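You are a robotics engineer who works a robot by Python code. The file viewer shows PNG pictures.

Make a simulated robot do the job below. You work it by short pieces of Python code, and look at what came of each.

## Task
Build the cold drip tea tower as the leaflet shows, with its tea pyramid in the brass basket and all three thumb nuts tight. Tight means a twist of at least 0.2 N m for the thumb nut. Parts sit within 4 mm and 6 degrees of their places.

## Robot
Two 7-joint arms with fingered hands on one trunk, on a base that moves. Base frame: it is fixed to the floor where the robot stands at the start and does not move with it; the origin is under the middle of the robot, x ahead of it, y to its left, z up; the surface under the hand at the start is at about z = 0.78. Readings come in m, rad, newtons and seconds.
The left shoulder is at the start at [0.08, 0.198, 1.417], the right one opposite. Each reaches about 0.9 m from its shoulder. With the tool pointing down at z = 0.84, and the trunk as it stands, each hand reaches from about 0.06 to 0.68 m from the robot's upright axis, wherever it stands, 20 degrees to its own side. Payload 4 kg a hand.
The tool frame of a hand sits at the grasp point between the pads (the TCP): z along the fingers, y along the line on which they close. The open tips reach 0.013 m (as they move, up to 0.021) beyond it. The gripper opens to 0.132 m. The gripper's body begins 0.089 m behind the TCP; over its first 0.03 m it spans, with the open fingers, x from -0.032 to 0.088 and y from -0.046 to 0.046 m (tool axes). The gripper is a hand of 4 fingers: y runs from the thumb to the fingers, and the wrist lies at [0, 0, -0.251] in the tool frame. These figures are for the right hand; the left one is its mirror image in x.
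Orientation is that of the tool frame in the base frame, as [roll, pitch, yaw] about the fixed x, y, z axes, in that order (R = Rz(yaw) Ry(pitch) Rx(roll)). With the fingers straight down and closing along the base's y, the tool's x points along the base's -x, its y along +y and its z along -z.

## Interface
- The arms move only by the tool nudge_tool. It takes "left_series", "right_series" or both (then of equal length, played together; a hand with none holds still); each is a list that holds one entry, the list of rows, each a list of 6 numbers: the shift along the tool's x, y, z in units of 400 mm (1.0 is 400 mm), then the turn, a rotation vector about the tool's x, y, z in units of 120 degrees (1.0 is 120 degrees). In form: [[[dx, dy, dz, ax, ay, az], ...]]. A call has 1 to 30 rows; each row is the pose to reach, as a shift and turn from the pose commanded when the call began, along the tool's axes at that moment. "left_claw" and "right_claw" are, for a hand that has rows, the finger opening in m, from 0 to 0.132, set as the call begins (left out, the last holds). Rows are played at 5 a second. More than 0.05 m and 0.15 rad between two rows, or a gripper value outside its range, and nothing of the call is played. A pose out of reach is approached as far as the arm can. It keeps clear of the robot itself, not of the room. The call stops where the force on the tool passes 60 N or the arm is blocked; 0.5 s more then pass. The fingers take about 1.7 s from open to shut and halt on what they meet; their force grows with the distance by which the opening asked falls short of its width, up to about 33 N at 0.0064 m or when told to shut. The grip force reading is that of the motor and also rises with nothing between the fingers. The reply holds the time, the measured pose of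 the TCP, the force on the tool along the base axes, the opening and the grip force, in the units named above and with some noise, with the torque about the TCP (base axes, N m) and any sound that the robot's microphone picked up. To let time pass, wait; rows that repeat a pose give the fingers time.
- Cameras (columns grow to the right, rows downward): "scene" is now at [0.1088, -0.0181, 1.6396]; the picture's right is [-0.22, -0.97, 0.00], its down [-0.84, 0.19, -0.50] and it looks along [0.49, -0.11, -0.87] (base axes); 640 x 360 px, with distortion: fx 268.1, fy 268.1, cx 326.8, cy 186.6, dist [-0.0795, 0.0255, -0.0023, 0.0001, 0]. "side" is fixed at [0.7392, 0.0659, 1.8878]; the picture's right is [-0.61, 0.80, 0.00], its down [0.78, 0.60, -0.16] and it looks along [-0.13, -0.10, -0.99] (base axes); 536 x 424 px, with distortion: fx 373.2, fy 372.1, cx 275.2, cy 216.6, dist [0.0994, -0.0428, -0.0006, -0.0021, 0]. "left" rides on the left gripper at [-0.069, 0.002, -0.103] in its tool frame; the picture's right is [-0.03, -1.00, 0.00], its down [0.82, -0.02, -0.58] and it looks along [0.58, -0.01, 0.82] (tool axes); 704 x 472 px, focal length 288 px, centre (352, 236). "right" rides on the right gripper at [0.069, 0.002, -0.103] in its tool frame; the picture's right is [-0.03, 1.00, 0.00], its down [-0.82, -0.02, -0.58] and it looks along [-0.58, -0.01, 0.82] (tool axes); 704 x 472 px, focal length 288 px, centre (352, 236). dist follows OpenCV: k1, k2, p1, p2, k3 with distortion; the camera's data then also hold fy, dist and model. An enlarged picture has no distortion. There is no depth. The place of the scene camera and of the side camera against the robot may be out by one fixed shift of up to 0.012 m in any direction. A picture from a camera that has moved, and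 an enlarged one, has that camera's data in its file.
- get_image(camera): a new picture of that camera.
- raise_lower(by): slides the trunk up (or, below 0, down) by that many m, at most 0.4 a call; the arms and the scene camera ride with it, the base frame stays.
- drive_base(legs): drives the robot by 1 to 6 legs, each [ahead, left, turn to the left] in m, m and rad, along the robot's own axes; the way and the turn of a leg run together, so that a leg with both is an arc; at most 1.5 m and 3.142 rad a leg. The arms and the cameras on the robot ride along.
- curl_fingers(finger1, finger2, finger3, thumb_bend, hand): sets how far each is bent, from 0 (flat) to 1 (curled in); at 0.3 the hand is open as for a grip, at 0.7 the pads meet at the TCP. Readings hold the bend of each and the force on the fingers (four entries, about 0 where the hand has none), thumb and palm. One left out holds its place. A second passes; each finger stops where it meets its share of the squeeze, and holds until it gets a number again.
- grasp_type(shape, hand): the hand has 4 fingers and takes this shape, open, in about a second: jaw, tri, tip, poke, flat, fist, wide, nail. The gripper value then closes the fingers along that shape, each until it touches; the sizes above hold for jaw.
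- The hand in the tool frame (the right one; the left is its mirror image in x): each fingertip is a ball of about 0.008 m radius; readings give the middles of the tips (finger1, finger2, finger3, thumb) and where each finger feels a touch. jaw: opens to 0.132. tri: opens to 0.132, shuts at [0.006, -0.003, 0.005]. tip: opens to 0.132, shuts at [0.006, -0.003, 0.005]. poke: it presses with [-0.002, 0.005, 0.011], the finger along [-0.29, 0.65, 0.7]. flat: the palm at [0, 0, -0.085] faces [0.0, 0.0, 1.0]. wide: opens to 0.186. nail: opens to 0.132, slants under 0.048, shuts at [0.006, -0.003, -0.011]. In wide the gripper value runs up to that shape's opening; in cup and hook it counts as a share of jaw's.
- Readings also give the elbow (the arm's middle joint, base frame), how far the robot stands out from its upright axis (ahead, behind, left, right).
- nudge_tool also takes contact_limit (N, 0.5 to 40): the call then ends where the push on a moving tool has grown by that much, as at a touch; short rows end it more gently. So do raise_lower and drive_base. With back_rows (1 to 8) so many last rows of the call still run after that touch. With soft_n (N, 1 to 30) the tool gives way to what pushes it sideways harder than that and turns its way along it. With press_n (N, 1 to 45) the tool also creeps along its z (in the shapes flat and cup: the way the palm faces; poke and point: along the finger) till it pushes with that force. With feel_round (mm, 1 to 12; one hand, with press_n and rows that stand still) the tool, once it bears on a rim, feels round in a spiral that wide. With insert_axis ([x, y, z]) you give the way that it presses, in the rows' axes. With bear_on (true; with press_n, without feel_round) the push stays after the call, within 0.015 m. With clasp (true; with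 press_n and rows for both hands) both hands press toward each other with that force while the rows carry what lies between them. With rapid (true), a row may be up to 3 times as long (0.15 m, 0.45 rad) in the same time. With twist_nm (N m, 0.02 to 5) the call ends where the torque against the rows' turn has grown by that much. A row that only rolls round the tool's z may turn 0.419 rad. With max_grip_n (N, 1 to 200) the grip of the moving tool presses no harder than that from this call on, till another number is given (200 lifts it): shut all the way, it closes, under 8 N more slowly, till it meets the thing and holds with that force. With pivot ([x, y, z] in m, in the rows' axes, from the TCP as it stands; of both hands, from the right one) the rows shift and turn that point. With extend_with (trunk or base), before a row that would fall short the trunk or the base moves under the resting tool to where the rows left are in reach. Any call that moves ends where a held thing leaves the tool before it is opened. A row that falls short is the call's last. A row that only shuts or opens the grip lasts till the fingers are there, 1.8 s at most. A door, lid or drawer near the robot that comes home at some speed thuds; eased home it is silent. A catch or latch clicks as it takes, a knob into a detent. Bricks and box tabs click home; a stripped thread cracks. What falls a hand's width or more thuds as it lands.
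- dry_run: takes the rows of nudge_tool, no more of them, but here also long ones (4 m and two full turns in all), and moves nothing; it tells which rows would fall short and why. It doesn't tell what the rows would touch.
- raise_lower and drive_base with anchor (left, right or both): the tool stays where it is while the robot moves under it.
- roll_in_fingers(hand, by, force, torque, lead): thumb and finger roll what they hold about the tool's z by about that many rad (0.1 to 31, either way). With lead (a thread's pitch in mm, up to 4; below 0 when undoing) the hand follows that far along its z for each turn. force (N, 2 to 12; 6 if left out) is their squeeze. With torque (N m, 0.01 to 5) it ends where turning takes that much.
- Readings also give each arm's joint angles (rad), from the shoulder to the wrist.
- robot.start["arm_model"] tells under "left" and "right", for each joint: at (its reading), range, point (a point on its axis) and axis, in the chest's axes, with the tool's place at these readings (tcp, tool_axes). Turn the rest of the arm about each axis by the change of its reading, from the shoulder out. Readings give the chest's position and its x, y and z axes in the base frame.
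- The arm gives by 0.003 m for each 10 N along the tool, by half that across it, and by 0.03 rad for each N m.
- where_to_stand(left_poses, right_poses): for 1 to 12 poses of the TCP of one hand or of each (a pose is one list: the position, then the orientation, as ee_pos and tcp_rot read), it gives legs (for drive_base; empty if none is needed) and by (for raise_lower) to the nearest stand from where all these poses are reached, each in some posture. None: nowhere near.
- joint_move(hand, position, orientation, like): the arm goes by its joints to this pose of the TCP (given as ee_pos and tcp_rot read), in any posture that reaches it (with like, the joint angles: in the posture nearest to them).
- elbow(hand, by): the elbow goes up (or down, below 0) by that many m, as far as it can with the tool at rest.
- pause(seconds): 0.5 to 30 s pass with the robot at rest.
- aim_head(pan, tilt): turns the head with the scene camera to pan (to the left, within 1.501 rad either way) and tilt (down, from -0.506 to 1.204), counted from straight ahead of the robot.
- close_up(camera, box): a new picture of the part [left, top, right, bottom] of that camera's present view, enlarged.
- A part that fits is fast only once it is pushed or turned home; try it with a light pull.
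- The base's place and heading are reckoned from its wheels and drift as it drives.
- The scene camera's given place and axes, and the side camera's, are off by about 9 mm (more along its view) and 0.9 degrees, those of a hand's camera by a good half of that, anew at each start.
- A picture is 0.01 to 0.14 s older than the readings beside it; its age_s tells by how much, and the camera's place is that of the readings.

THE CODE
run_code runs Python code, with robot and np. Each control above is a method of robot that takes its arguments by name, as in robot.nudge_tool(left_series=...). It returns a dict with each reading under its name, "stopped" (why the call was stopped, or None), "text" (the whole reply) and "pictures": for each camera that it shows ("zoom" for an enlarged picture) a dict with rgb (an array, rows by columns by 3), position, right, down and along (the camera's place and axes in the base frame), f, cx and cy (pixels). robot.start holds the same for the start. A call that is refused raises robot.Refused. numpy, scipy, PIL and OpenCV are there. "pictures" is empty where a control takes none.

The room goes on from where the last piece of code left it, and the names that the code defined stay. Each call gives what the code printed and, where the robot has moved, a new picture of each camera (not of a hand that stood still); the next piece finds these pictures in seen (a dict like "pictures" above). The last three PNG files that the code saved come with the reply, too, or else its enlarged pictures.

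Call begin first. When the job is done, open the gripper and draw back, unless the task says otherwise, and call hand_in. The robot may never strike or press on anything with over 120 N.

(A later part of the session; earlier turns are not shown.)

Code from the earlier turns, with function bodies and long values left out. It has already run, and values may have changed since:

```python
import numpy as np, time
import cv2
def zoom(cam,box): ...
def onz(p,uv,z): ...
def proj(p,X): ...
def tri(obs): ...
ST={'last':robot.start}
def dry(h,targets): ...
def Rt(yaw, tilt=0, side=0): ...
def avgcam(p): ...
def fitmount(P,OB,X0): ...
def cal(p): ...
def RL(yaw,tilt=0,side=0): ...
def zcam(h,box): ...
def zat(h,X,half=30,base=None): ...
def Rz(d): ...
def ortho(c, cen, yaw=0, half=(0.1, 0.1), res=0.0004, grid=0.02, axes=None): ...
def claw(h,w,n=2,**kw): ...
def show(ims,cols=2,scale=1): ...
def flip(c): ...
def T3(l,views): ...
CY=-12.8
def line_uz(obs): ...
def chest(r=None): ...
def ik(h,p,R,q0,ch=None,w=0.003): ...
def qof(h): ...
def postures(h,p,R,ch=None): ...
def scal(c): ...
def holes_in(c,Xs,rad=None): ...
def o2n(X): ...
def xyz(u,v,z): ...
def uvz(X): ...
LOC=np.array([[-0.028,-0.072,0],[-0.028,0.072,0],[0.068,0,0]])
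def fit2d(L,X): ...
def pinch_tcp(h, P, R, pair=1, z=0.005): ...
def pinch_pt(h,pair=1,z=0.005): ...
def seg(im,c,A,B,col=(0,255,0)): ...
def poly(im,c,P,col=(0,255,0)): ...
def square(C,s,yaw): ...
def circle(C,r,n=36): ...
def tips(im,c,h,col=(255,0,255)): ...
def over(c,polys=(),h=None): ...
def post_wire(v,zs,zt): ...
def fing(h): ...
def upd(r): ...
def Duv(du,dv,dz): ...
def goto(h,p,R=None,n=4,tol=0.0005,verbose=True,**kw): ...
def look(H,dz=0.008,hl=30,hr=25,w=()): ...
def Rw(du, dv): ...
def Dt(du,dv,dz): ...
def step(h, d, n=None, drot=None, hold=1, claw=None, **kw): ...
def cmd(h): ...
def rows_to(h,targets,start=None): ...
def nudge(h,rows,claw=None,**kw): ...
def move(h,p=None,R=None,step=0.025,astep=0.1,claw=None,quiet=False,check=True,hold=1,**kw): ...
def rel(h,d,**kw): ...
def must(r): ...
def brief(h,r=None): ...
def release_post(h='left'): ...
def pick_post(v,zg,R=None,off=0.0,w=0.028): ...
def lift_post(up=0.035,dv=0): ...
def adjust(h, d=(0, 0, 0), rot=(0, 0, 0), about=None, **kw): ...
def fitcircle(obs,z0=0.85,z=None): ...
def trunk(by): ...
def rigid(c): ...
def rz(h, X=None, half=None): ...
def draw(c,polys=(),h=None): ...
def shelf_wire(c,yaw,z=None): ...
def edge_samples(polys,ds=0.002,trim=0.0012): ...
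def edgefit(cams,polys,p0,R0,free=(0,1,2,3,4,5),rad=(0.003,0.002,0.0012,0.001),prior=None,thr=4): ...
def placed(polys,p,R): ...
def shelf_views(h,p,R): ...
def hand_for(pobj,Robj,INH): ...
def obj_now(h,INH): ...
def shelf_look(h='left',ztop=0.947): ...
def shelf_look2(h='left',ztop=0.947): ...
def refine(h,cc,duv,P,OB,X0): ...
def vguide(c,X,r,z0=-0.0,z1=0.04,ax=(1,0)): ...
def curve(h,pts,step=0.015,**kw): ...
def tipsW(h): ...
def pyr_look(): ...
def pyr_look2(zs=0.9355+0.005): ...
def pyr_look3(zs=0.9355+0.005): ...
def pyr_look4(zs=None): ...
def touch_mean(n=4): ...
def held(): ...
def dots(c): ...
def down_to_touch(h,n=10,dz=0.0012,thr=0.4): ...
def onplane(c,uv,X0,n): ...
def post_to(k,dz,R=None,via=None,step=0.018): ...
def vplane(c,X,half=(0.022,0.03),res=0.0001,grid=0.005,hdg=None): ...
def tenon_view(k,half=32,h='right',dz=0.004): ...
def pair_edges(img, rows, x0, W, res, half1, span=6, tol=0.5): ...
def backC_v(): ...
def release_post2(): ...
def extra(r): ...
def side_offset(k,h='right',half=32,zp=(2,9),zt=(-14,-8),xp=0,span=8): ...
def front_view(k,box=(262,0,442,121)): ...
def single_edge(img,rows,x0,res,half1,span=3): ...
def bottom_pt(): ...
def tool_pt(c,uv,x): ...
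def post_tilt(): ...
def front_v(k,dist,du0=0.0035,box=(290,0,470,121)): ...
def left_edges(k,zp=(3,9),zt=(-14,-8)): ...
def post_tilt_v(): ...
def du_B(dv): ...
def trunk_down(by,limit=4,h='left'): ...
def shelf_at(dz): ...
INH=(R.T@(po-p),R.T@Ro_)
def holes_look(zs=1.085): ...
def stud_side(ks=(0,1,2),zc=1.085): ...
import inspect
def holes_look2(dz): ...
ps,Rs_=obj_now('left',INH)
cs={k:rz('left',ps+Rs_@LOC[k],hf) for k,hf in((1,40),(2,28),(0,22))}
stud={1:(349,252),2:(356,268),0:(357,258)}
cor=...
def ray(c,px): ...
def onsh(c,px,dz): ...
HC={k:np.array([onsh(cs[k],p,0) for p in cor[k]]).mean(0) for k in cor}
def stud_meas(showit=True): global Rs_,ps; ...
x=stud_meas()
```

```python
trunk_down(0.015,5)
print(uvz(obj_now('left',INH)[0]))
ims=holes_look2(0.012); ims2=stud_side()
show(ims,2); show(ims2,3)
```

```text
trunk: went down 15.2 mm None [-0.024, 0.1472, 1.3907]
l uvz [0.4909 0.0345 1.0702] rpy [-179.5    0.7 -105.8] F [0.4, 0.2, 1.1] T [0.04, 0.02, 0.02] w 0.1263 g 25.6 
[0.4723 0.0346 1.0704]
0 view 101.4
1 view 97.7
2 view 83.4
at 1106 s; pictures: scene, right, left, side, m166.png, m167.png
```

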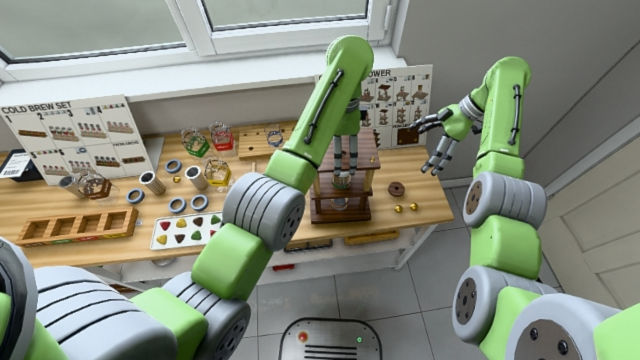

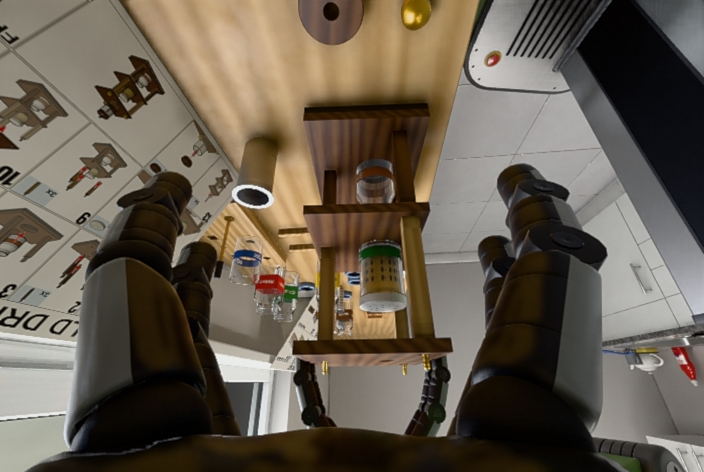

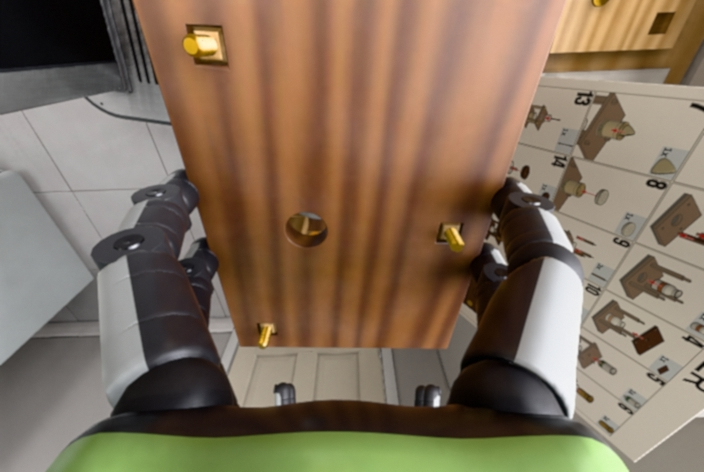

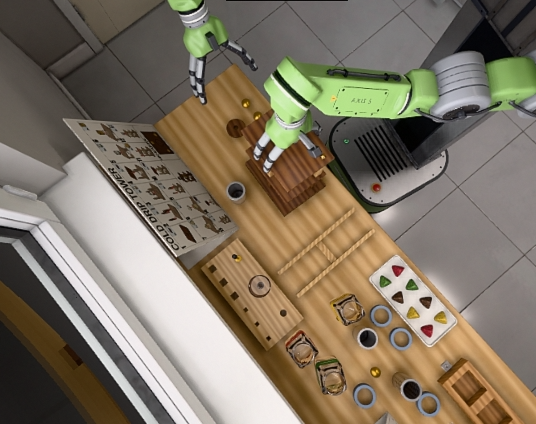

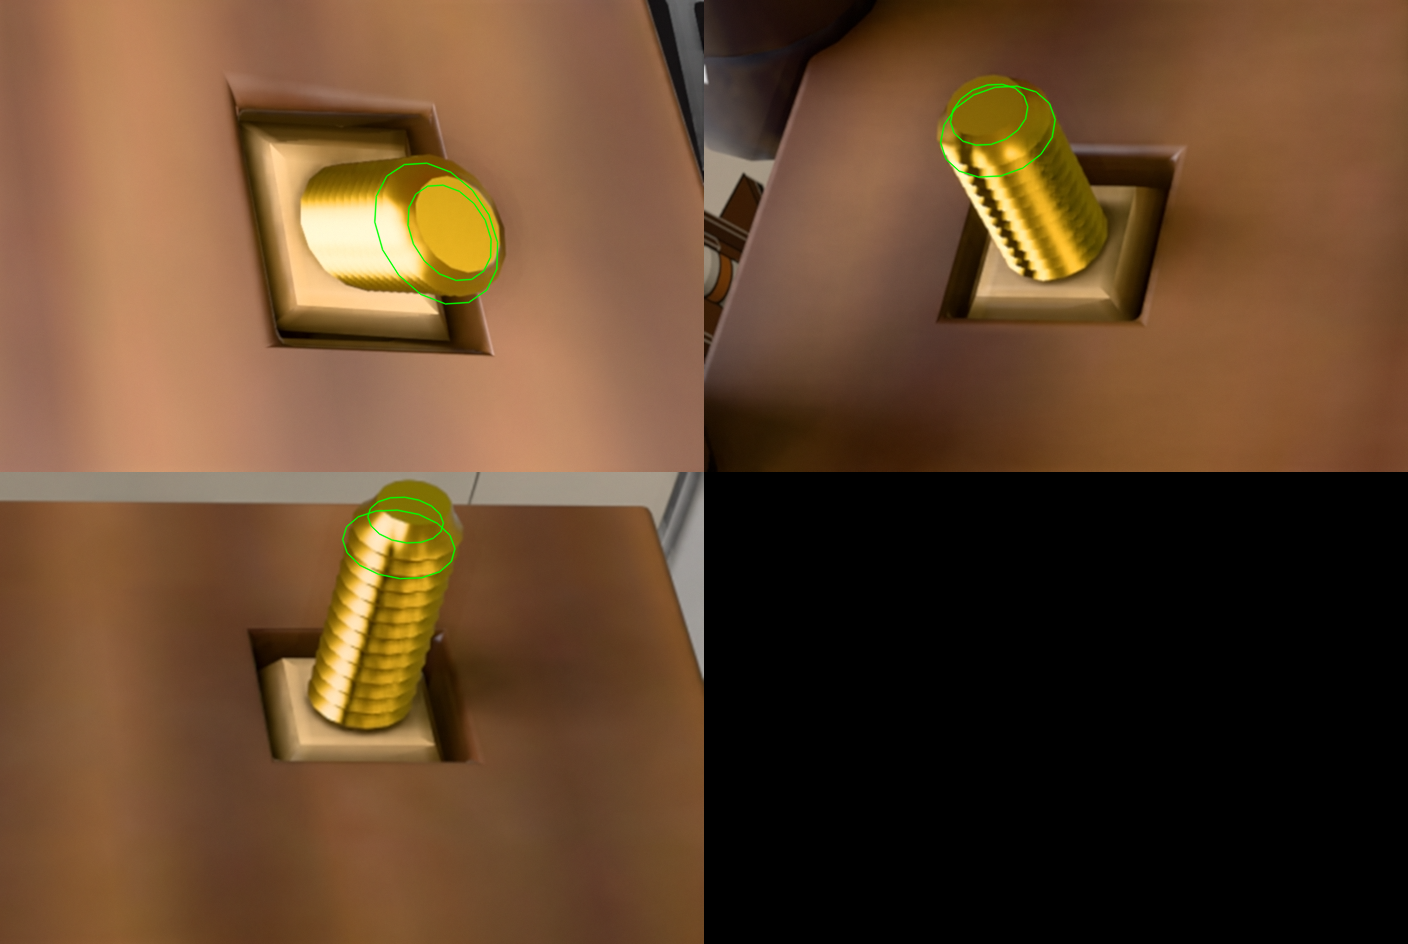

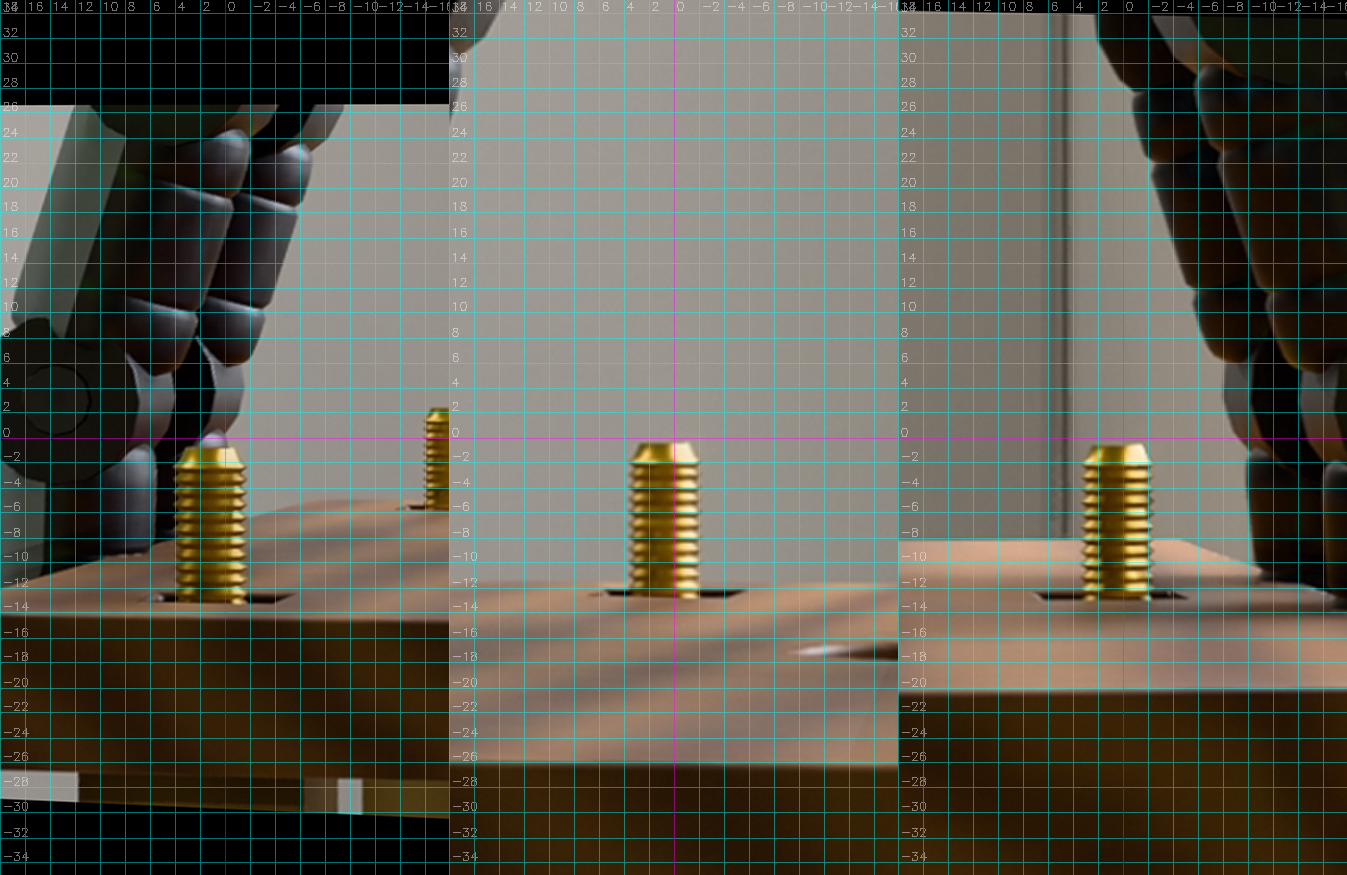

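```python
ps,Rs_=obj_now('left',INH); S2=(ps.copy(),Rs_.copy())
STUD={k:ps+Rs_@np.r_[HC[k]/1000,0.012] for k in (0,1,2)}
for k in STUD: print(k,uvz(STUD[k]))
claw('left',0.150,4); brief('left')
rel('left',[0,0,0.04],step=0.01,check=False)
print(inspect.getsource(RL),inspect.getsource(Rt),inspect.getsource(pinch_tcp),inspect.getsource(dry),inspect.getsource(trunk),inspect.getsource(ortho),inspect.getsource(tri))
```

```text
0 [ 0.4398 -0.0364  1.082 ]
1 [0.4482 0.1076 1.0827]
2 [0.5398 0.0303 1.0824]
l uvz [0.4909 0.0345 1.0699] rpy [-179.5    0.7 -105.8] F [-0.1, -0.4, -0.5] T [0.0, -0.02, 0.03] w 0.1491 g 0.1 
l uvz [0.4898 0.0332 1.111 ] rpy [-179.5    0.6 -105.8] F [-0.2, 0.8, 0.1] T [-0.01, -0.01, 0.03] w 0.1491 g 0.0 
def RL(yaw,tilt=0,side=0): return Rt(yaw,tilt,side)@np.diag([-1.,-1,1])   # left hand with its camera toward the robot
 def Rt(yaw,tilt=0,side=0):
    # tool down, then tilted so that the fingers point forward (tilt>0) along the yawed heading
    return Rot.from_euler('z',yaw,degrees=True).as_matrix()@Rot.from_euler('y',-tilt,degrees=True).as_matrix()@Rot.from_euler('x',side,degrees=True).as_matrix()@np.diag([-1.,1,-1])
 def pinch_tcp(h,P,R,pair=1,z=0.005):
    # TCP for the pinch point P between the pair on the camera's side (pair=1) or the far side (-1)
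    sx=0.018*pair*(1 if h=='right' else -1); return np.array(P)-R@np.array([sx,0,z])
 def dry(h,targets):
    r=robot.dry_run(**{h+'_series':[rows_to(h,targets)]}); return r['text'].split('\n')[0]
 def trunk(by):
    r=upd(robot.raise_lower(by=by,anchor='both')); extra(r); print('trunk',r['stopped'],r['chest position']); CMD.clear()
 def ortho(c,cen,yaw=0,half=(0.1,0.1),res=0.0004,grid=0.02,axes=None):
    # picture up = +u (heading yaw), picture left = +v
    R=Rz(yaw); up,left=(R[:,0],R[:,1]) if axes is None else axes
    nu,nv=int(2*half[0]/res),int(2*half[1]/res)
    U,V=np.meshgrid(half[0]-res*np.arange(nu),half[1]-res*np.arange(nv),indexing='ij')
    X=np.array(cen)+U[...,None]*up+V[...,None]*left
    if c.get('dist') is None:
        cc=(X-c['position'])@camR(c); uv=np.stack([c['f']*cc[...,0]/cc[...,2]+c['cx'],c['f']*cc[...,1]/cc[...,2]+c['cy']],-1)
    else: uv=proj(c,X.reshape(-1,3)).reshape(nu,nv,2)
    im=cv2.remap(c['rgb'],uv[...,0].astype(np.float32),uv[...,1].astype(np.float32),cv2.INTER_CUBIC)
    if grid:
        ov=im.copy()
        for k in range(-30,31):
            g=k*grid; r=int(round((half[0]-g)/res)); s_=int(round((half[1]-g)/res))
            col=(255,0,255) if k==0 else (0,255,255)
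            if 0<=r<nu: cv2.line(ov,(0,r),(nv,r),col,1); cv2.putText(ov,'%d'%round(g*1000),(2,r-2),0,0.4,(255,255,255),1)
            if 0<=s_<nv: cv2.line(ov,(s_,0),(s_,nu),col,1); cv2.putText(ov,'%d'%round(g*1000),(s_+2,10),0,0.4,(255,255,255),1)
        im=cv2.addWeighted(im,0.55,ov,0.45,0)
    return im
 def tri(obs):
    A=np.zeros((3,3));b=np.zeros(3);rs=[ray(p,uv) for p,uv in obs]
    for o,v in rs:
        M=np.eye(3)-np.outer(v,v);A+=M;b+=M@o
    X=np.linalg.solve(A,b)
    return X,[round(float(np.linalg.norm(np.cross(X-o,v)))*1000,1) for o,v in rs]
at 1110 s; pictures: scene, left, side
```

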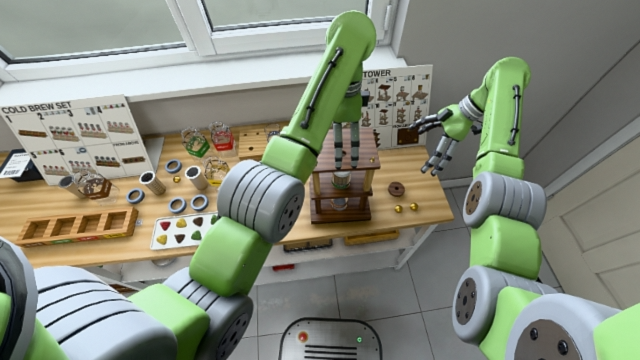

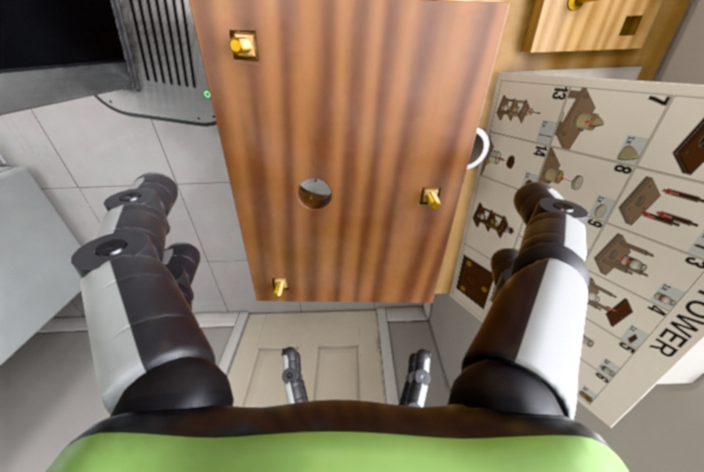

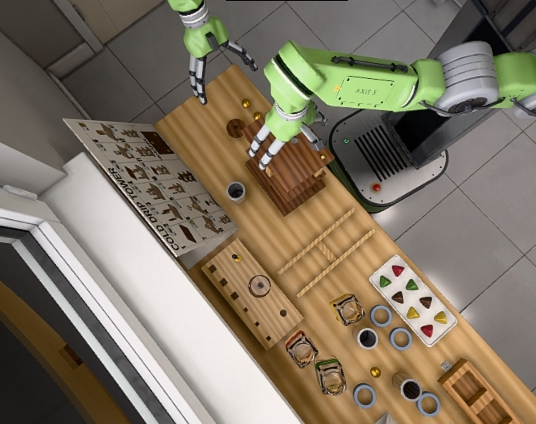

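```python
def ray(c,px):
    if c.get('dist') is not None:
        K=np.array([[c['f'],0,c['cx']],[0,c.get('fy',c['f']),c['cy']],[0,0,1.]])
        x,y=cv2.undistortPoints(np.array([[px]],float),K,np.array(c['dist'],float))[0,0]
    else: x,y=(px[0]-c['cx'])/c['f'],(px[1]-c['cy'])/c['f']
    d=np.array(c['along'])+np.array(c['right'])*x+np.array(c['down'])*y
    return np.array(c['position']),d/np.linalg.norm(d)
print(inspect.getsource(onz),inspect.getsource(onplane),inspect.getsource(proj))
a=zoom('right',[370,0,460,60]); b=zoom('right',[130,100,250,200]); c=zoom('right',[0,130,180,310])
show([flip(dict(a,hand='right'))['rgb'] if False else a['rgb'][::-1,::-1],b['rgb'][::-1,::-1],c['rgb'][::-1,::-1]],2)
```

```text
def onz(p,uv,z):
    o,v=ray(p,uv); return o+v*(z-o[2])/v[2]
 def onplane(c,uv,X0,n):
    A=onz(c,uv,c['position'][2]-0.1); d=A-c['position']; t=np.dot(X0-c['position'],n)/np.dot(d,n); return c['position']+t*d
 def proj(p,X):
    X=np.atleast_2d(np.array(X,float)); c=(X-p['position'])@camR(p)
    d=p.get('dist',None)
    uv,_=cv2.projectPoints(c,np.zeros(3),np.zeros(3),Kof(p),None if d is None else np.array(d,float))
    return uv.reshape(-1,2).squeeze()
at 1110 s; pictures: m168.png
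```

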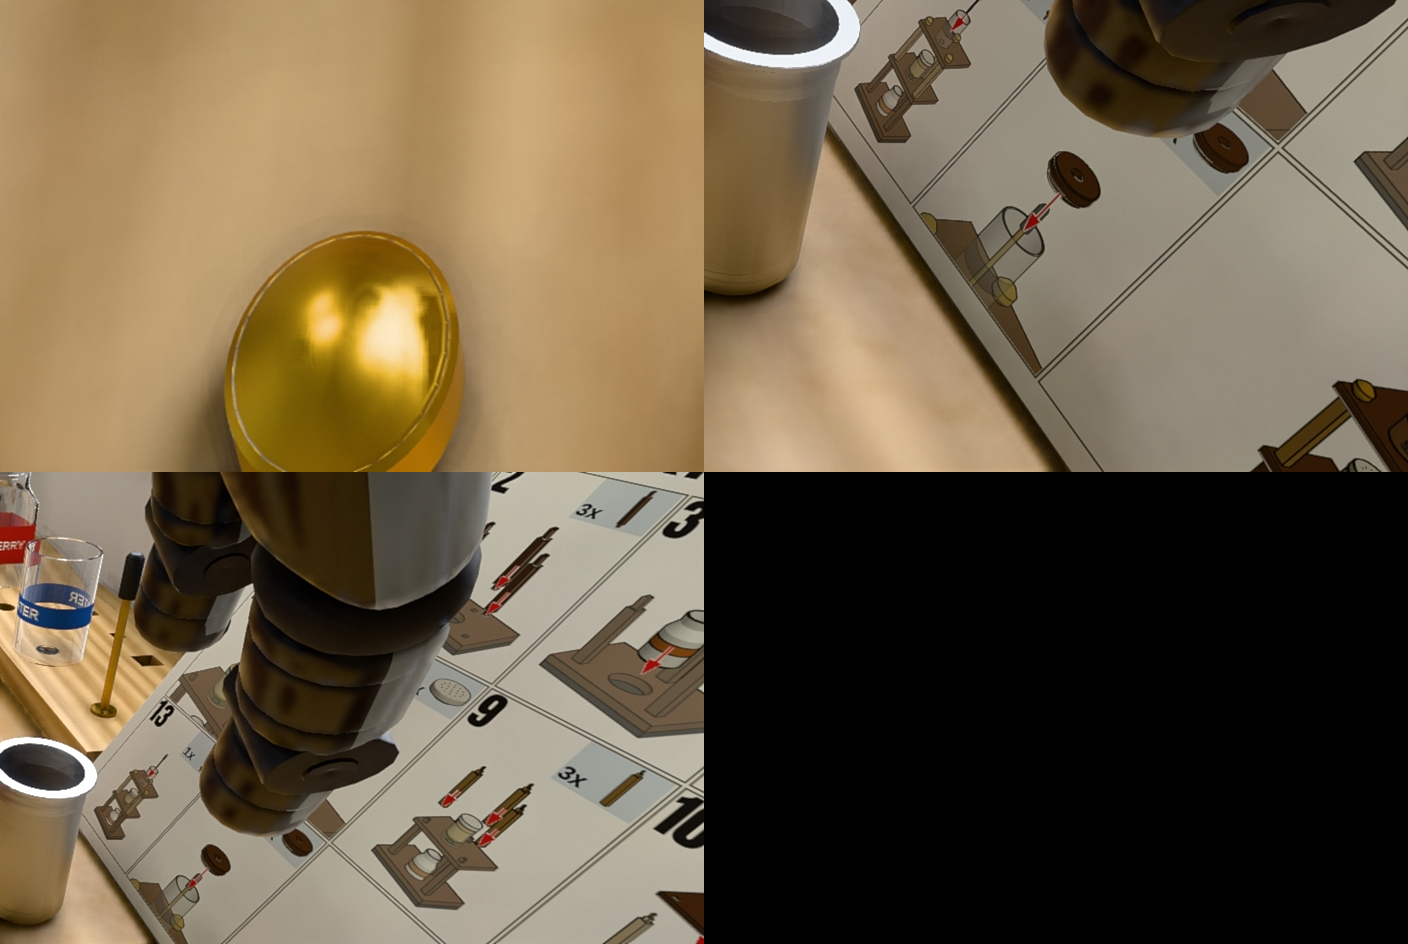

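```python
move('left',xyz(0.49,0.20,1.115),RL(-105.6,0))
move('left',xyz(0.49,0.29,1.06),RL(CY-88,28))
upd(robot.grasp_type(shape='jaw',hand='left'))
print(ST['last']['chest position'], ST['last'].get('right_elbow'))
print(dry('right',[(xyz(0.46,-0.21,1.04),Rt(CY+45,14)),(xyz(0.44,-0.2,1.0),Rt(CY,0)),(xyz(0.43,-0.193,0.93),Rt(CY,0))]))
print([k for k in ST['last'].keys()])
```

```text
l uvz [0.4915 0.2021 1.1154] rpy [-180.     0.1 -105.3] F [0.2, 0.2, 0.2] T [0.01, -0.01, -0.05] w 0.1491 g 0.1 
l uvz [0.4865 0.2904 1.0574] rpy [-180.   -28.1 -100.7] F [0.0, 0.5, -0.3] T [-0.02, -0.02, 0.02] w 0.1491 g 0.1 
[-0.0244, 0.1475, 1.3827] [0.1601, -0.2163, 1.2296]
every row is in reach
['stopped', 'text', 'time_s', 'left_ee_pos', 'left_tcp_rot', 'left_ft_force', 'left_ft_torque', 'left_grip_width', 'left_finger_force', 'left_shape', 'left_bend', 'left_finger forces', 'left_fingertips', 'left_joint angles', 'left_elbow', 'right_ee_pos', 'right_tcp_rot', 'right_ft_force', 'right_ft_torque', 'right_grip_width', 'right_finger_force', 'right_shape', 'right_bend', 'right_finger forces', 'right_fingertips', 'right_joint angles', 'right_elbow', 'trunk travel left (down, up)', 'robot x, y, heading', 'stands out', 'chest position', 'chest axes', 'head pan, tilt', 'pictures', 'arm_model', 'left_mean force', 'right_mean force', "left joints allow a turn about the tool's z of", "right joints allow a turn about the tool's z of", 'right hand out of reach, approached as far as the arm can', 'stopped in row 15 (left hand)', 'stopped in row 8 (left hand)', 'stopped in row 16 (left hand)', 'stopped in row 12 (right hand)', 'stopped in row 10 (left hand)', 'stopped in row 5 (left hand)', 'stopped in row 25 (left hand)', 'stopped in row 7 (left hand)', 'stopped in row 21 (left hand)', 'stopped in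 row 11 (right hand)', 'stopped in row 24 (right hand)', 'stopped in row 5 (right hand)', 'stopped in row 3 (right hand)', 'stopped in row 21 (right hand)', 'stopped in row 26 (right hand)', 'stopped in row 19 (right hand)', 'stopped in row 1 (right hand)', 'stopped in row 7 (right hand)', 'stopped in row 9 (right hand)', 'stopped in row 10 (right hand)', 'stopped in row 4 (right hand)', 'stopped in row 13 (right hand)', 'stops so far', 'stopped in row 8 (right hand)', 'stopped in row 17 (left hand)']
at 1115 s; pictures: scene, left, side
```

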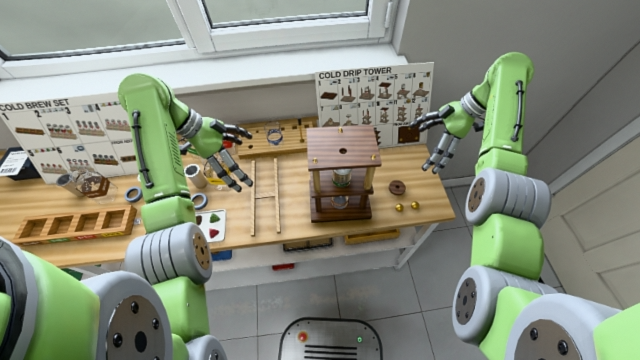

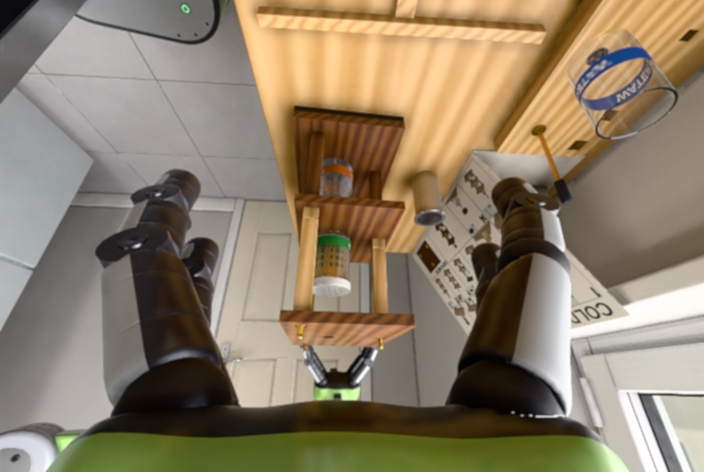

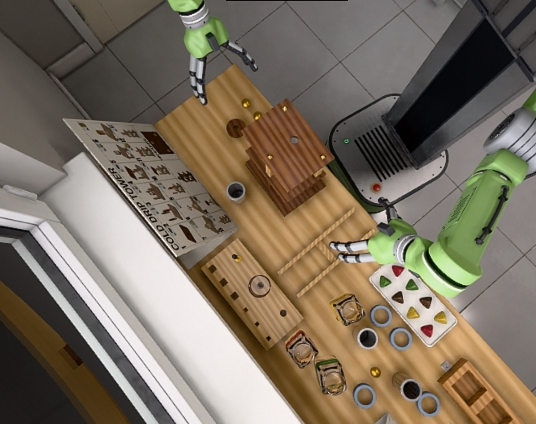

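```python
claw('right',0.07,2)
curve('right',[(xyz(0.46,-0.21,1.04),Rt(CY+45,14)),(xyz(0.44,-0.2,1.0),Rt(CY,0)),(xyz(0.42,-0.195,0.90),Rt(CY,0))])
NA=xyz(0.428,-0.222,0.79); NB=xyz(0.427,-0.166,0.79)
c1a=rz('right',NA,35); c1b=rz('right',NB,35)
show([c1a['rgb'],c1b['rgb']],2)
```

```text
r uvz [ 0.4189 -0.1944  0.8999] rpy [179.9  -0.1 167.3] F [-0.2, -0.7, -0.3] T [0.01, 0.01, 0.0] w 0.0698 g 0.1
at 1124 s; pictures: scene, right, side, m169.png
```

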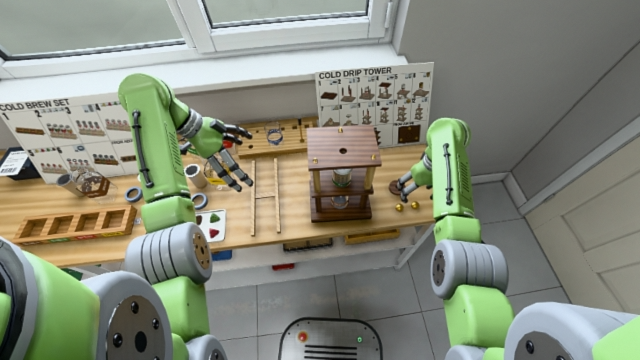

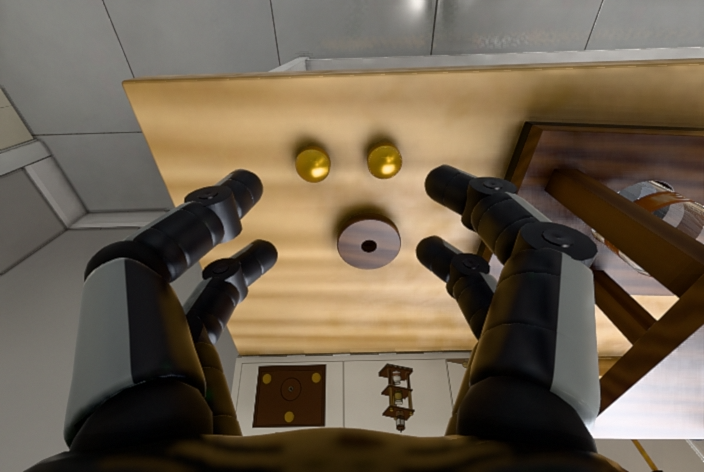

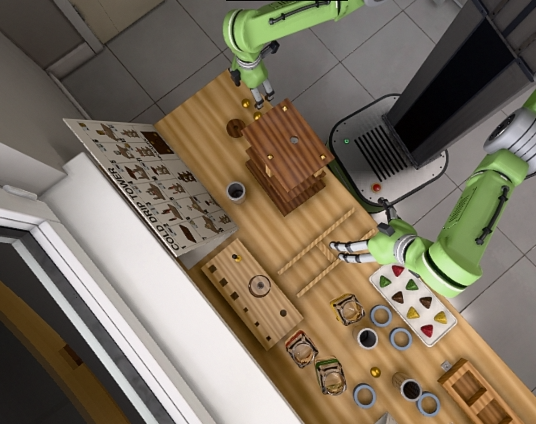

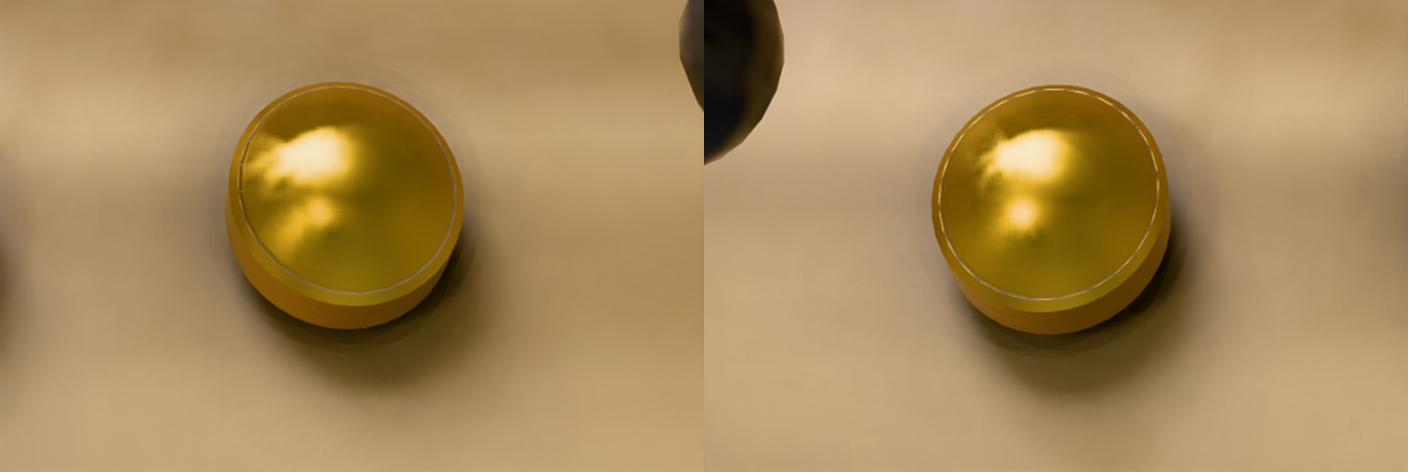

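```python
move('right',xyz(0.385,-0.195,0.84),Rt(CY,28))
c2a=rz('right',NA,45); c2b=rz('right',NB,45)
show([c2a['rgb'],c2b['rgb']],2)
```

```text
r uvz [ 0.3844 -0.1936  0.8398] rpy [180.   27.7 167.3] F [0.3, 0.3, 0.2] T [0.0, 0.03, 0.0] w 0.0698 g 0.0
at 1125 s; pictures: scene, right, side, m170.png
```

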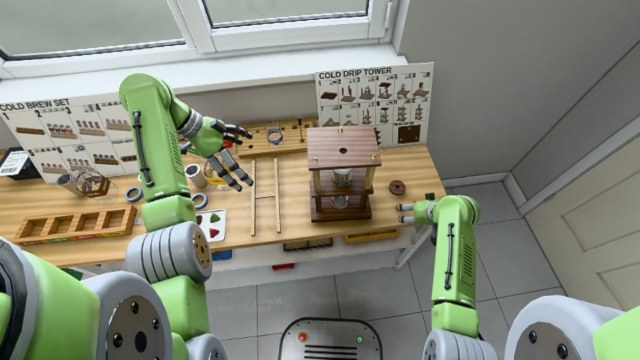

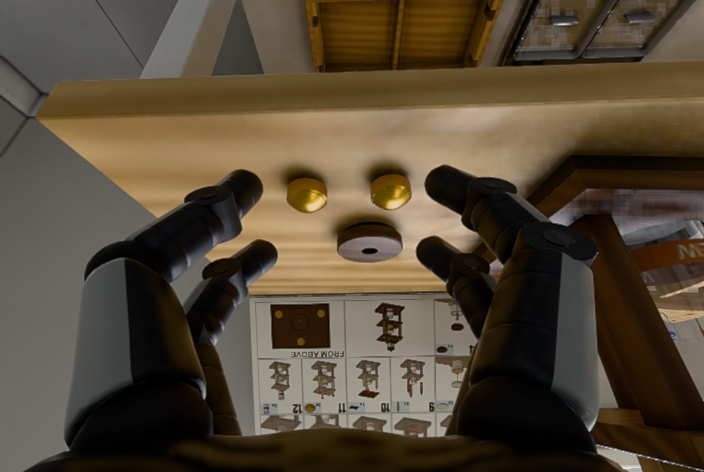

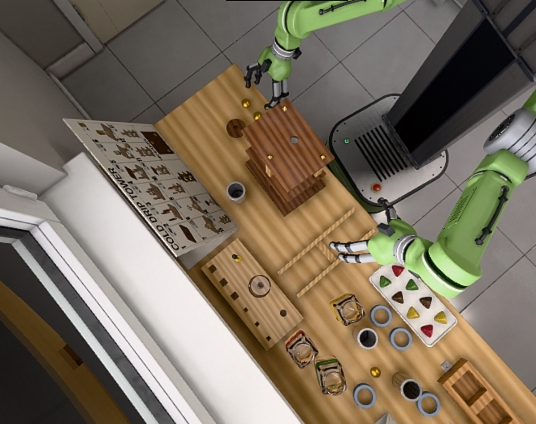

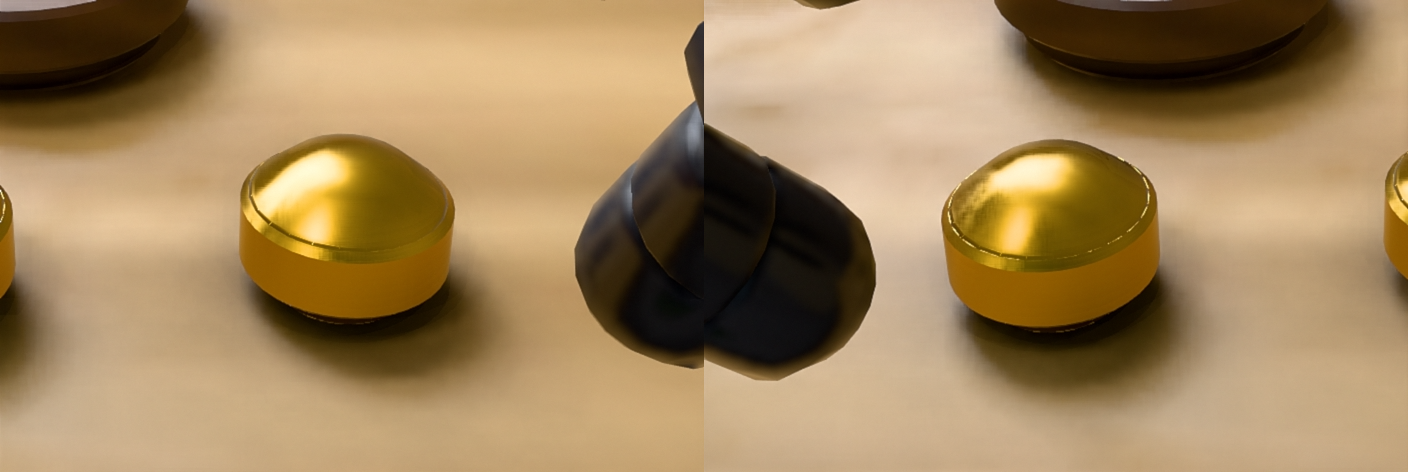

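```python
from scipy.optimize import least_squares
def circfit(obs,x0):
    def res(x):
        return np.array([np.linalg.norm(onz(c,p,x[2])[:2]-x[:2])-x[3] for c,ps_ in obs for p in ps_])*1000
    s=least_squares(res,x0,x_scale=0.001); return s.x,s.fun
xa,fa=circfit([(c1a,[(230,190),(347,82),(464,200),(347,305),(265,112),(430,275)]),(c2a,[(240,200),(454,212),(345,263),(280,251),(410,254)])],np.r_[NA,0.013])
xb,fb=circfit([(c1b,[(228,205),(350,86),(464,190),(343,311),(262,280),(433,118)]),(c2b,[(238,218),(455,204),(335,271),(275,262),(410,255)])],np.r_[NB,0.013])
for x,f in((xa,fa),(xb,fb)): print(uvz(x[:3]),round(x[3]*1000,1),f.round(1))
for c,x,p in((c2a,xa,(345,318)),(c2b,xb,(345,327))):
    zs=np.linspace(0.775,0.795,81); print('bottom edge z',zs[np.argmin([abs(np.linalg.norm(onz(c,p,z)[:2]-x[:2])-x[3]) for z in zs])])
show([draw(c,[circle(x[:3],x[3],32),circle(np.r_[x[:2],0.781],0.009,32),circle(np.r_[x[:2],x[2]+0.007],0.001,8)]) for c,x in((c1a,xa),(c1b,xb),(c2a,xa),(c2b,xb))],2)
```

```text
[ 0.4326 -0.2218  0.7916] 13.6 [-0.2  0.2  0.3 -0.  -0.4 -0.1  0.1  0.1 -0.2  0.7 -0.5]
[ 0.431  -0.1654  0.7917] 13.6 [-0.  -0.1  0.1 -0.  -0.2 -0.1  0.2  0.1 -0.1  0.1  0. ]
bottom edge z 0.7835000000000001
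bottom edge z 0.78325
at 1125 s; pictures: m171.png
```

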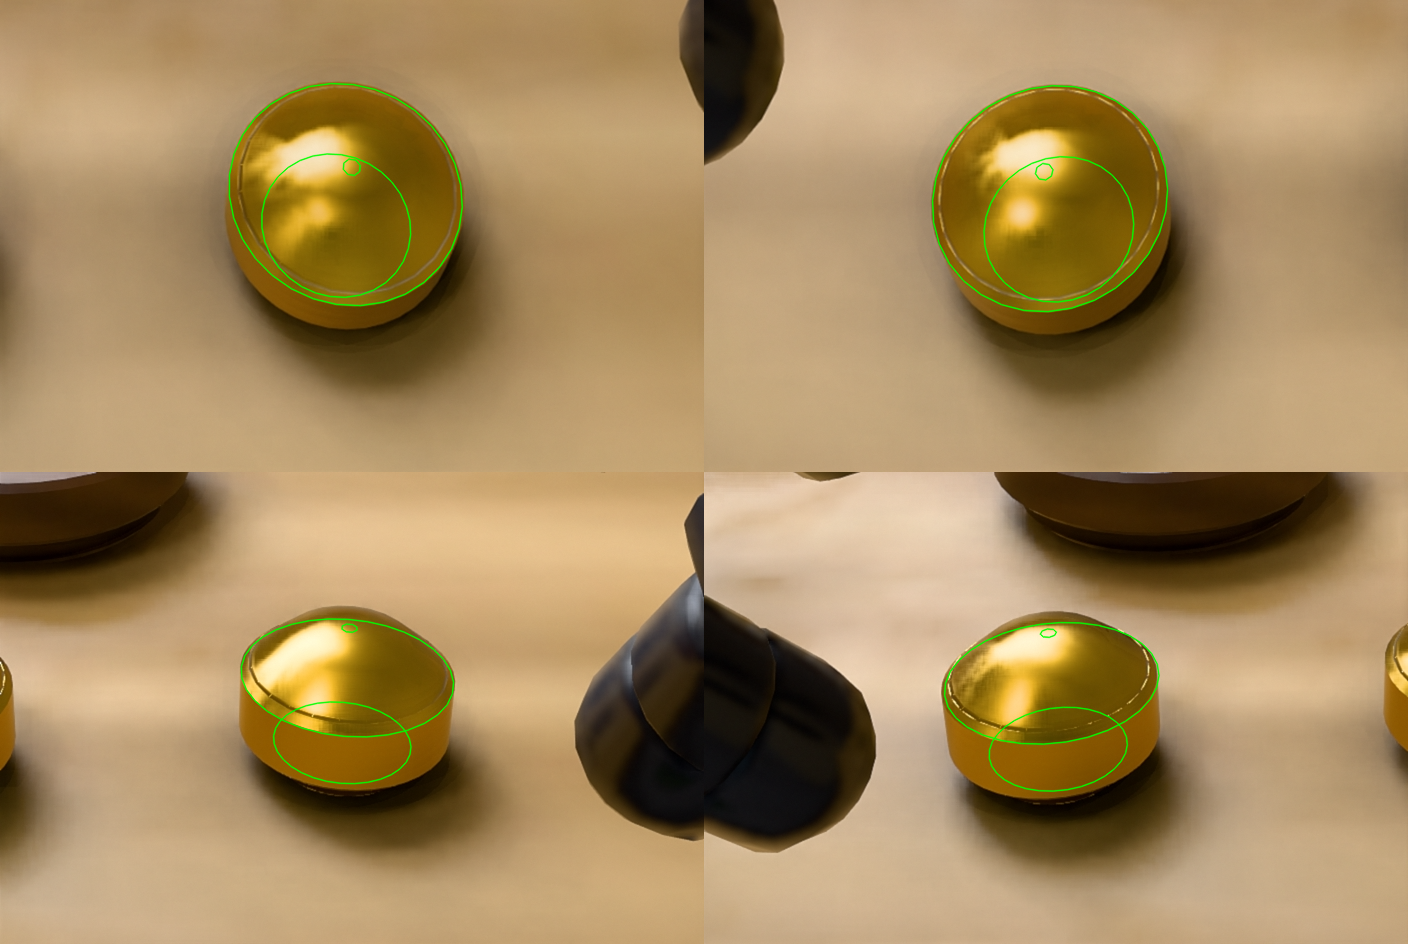

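```python
NA=xa[:3].copy(); NB=xb[:3].copy()
Rn=Rt(CY,0)
claw('right',0.034,2,max_grip_n=10)
move('right',xyz(0.40,-0.18,0.86),Rn)
move('right',np.r_[NB[:2],0.825],Rn,step=0.01)
c=rz('right',NB,60); print(tipsW('right'))
show([draw(c,[circle(NB,0.0136,32)])],1)
```

```text
r uvz [ 0.4023 -0.1793  0.86  ] rpy [-180.     0.2  167.4] F [-0.2, 1.5, 0.5] T [-0.02, 0.02, 0.02] w 0.0329 g 0.0 
r uvz [ 0.4319 -0.1637  0.8251] rpy [-179.9    0.   166.9] F [0.1, -0.1, -0.2] T [0.0, 0.02, 0.02] w 0.0329 g 0.0 
[array([ 0.3756, -0.2238,  0.8202]), array([ 0.4092, -0.2323,  0.8197]), array([ 0.3983, -0.2804,  0.8201]), array([ 0.3622, -0.2723,  0.8192])]
at 1130 s; pictures: scene, right, side, m172.png
```

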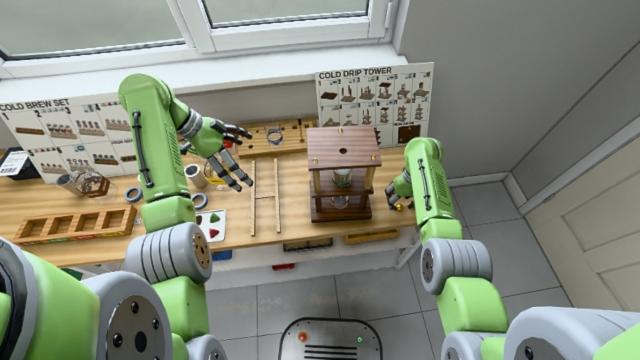

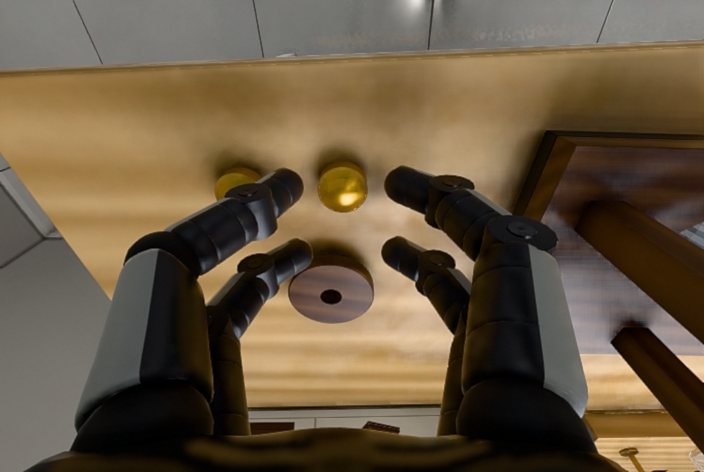

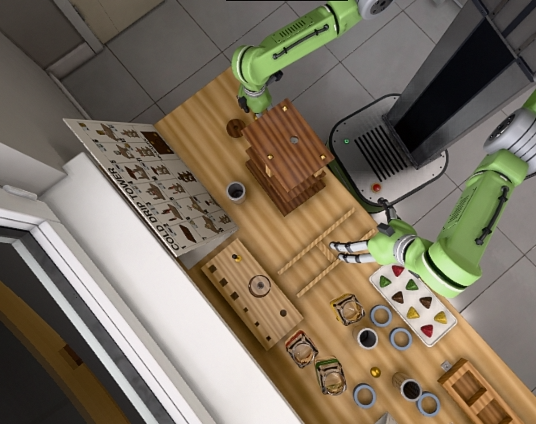

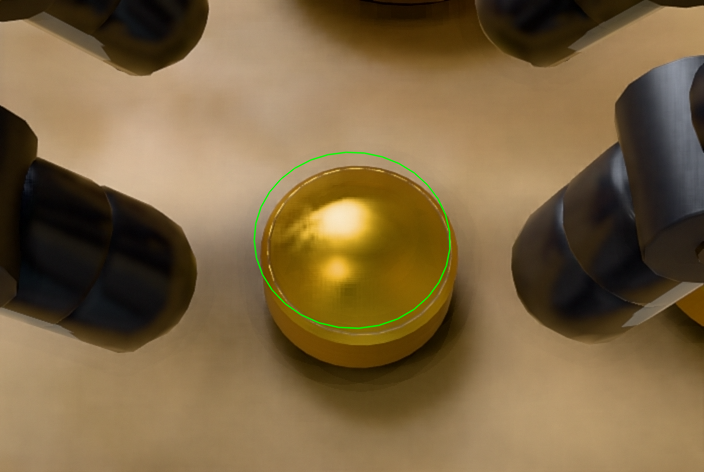

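```python
P=NB+Duv(-0.0015,-0.0007,0)
move('right',np.r_[P[:2],0.800],Rn,step=0.008,check=False)
down_to_touch('right',n=9)
c=rz('right',cmd('right')[0],60); p,R=cmd('right')
show([draw(c,[circle(p+[0,0,-0.002],0.0136,32)]+[circle(p+R@np.array(t),0.001,8) for t in ST['last']['right_fingertips']])],1)
print(ST['last']['right_fingertips'])
```

```text
r uvz [ 0.4303 -0.1644  0.7992] rpy [-179.9    0.   166.9] F [0.0, -0.7, -0.7] T [-0.03, 0.01, -0.02] w 0.0329 g 0.1 
touch at [ 0.431  -0.1648  0.794 ] cmd [ 0.4298 -0.1656  0.7938] [1.7, 0.8, 0.4, 0.0, 0.2, 0.1] [[0.0186, 0.0255, 0.0153], [-0.0176, 0.0253, 0.0155], [-0.0169, -0.0242, 0.015], None]
[[0.0174, 0.0255, 0.0048], [-0.0172, 0.0249, 0.0053], [-0.0175, -0.0245, 0.0051], [0.0195, -0.0247, 0.006]]
at 1134 s; pictures: scene, right, side, m173.png
```

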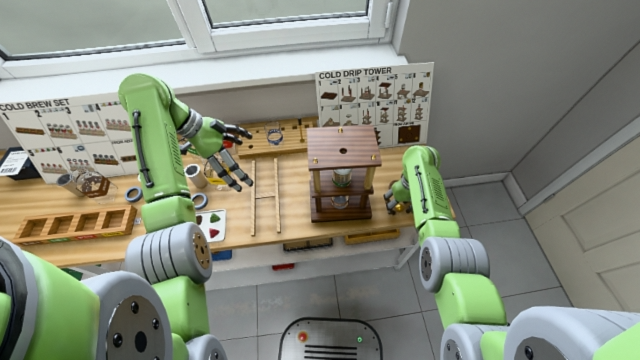

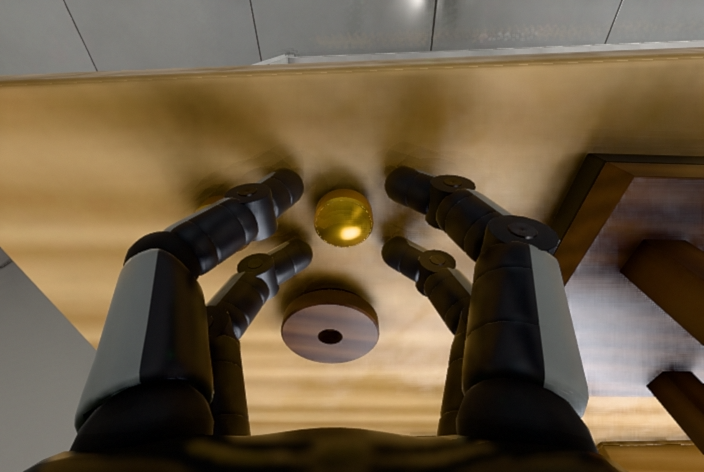

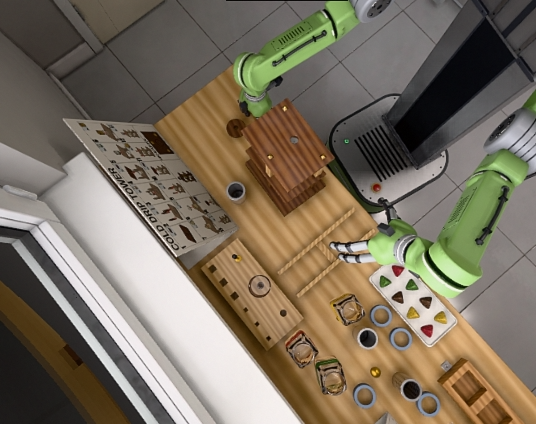

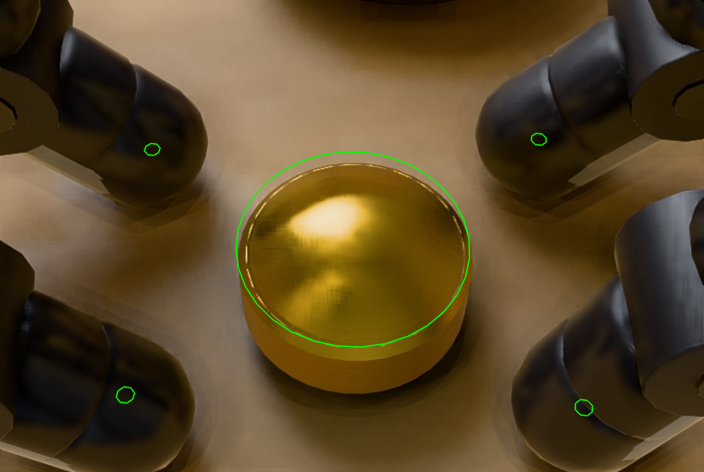

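```python
rel('right',[0,0,0.001],step=0.002,check=False,quiet=True)
r=claw('right',0.0,4,max_grip_n=10); brief('right'); fing('right')
c=rz('right',cmd('right')[0],60); p,R=cmd('right')
show([draw(c,[circle(p+[0,0,-0.003],0.0136,32)]+[circle(p+R@np.array(t),0.001,8) for t in ST['last']['right_fingertips']])],1)
```

```text
r uvz [ 0.4304 -0.1656  0.7944] rpy [-180.    -0.2  167.5] F [-0.4, -0.1, 2.4] T [0.02, -0.02, -0.01] w 0.0 g 0.2 
   w 0.0 g 0.2 ff [1.2, 1.4, 0.5, 0.0, 1.2, 0.0] tips [[0.018, 0.0085, 0.0052], [-0.0185, 0.0102, 0.0044], [-0.0179, -0.0104, 0.005], [0.0188, -0.0057, 0.0056]] [('right_touch', [[0.0169, 0.0066, 0.0132], [-0.0184, 0.0073, 0.0127], [-0.0188, -0.0077, 0.0154], [0.0147, -0.0048, 0.0101]])]
at 1136 s; pictures: scene, right, side, m174.png
```

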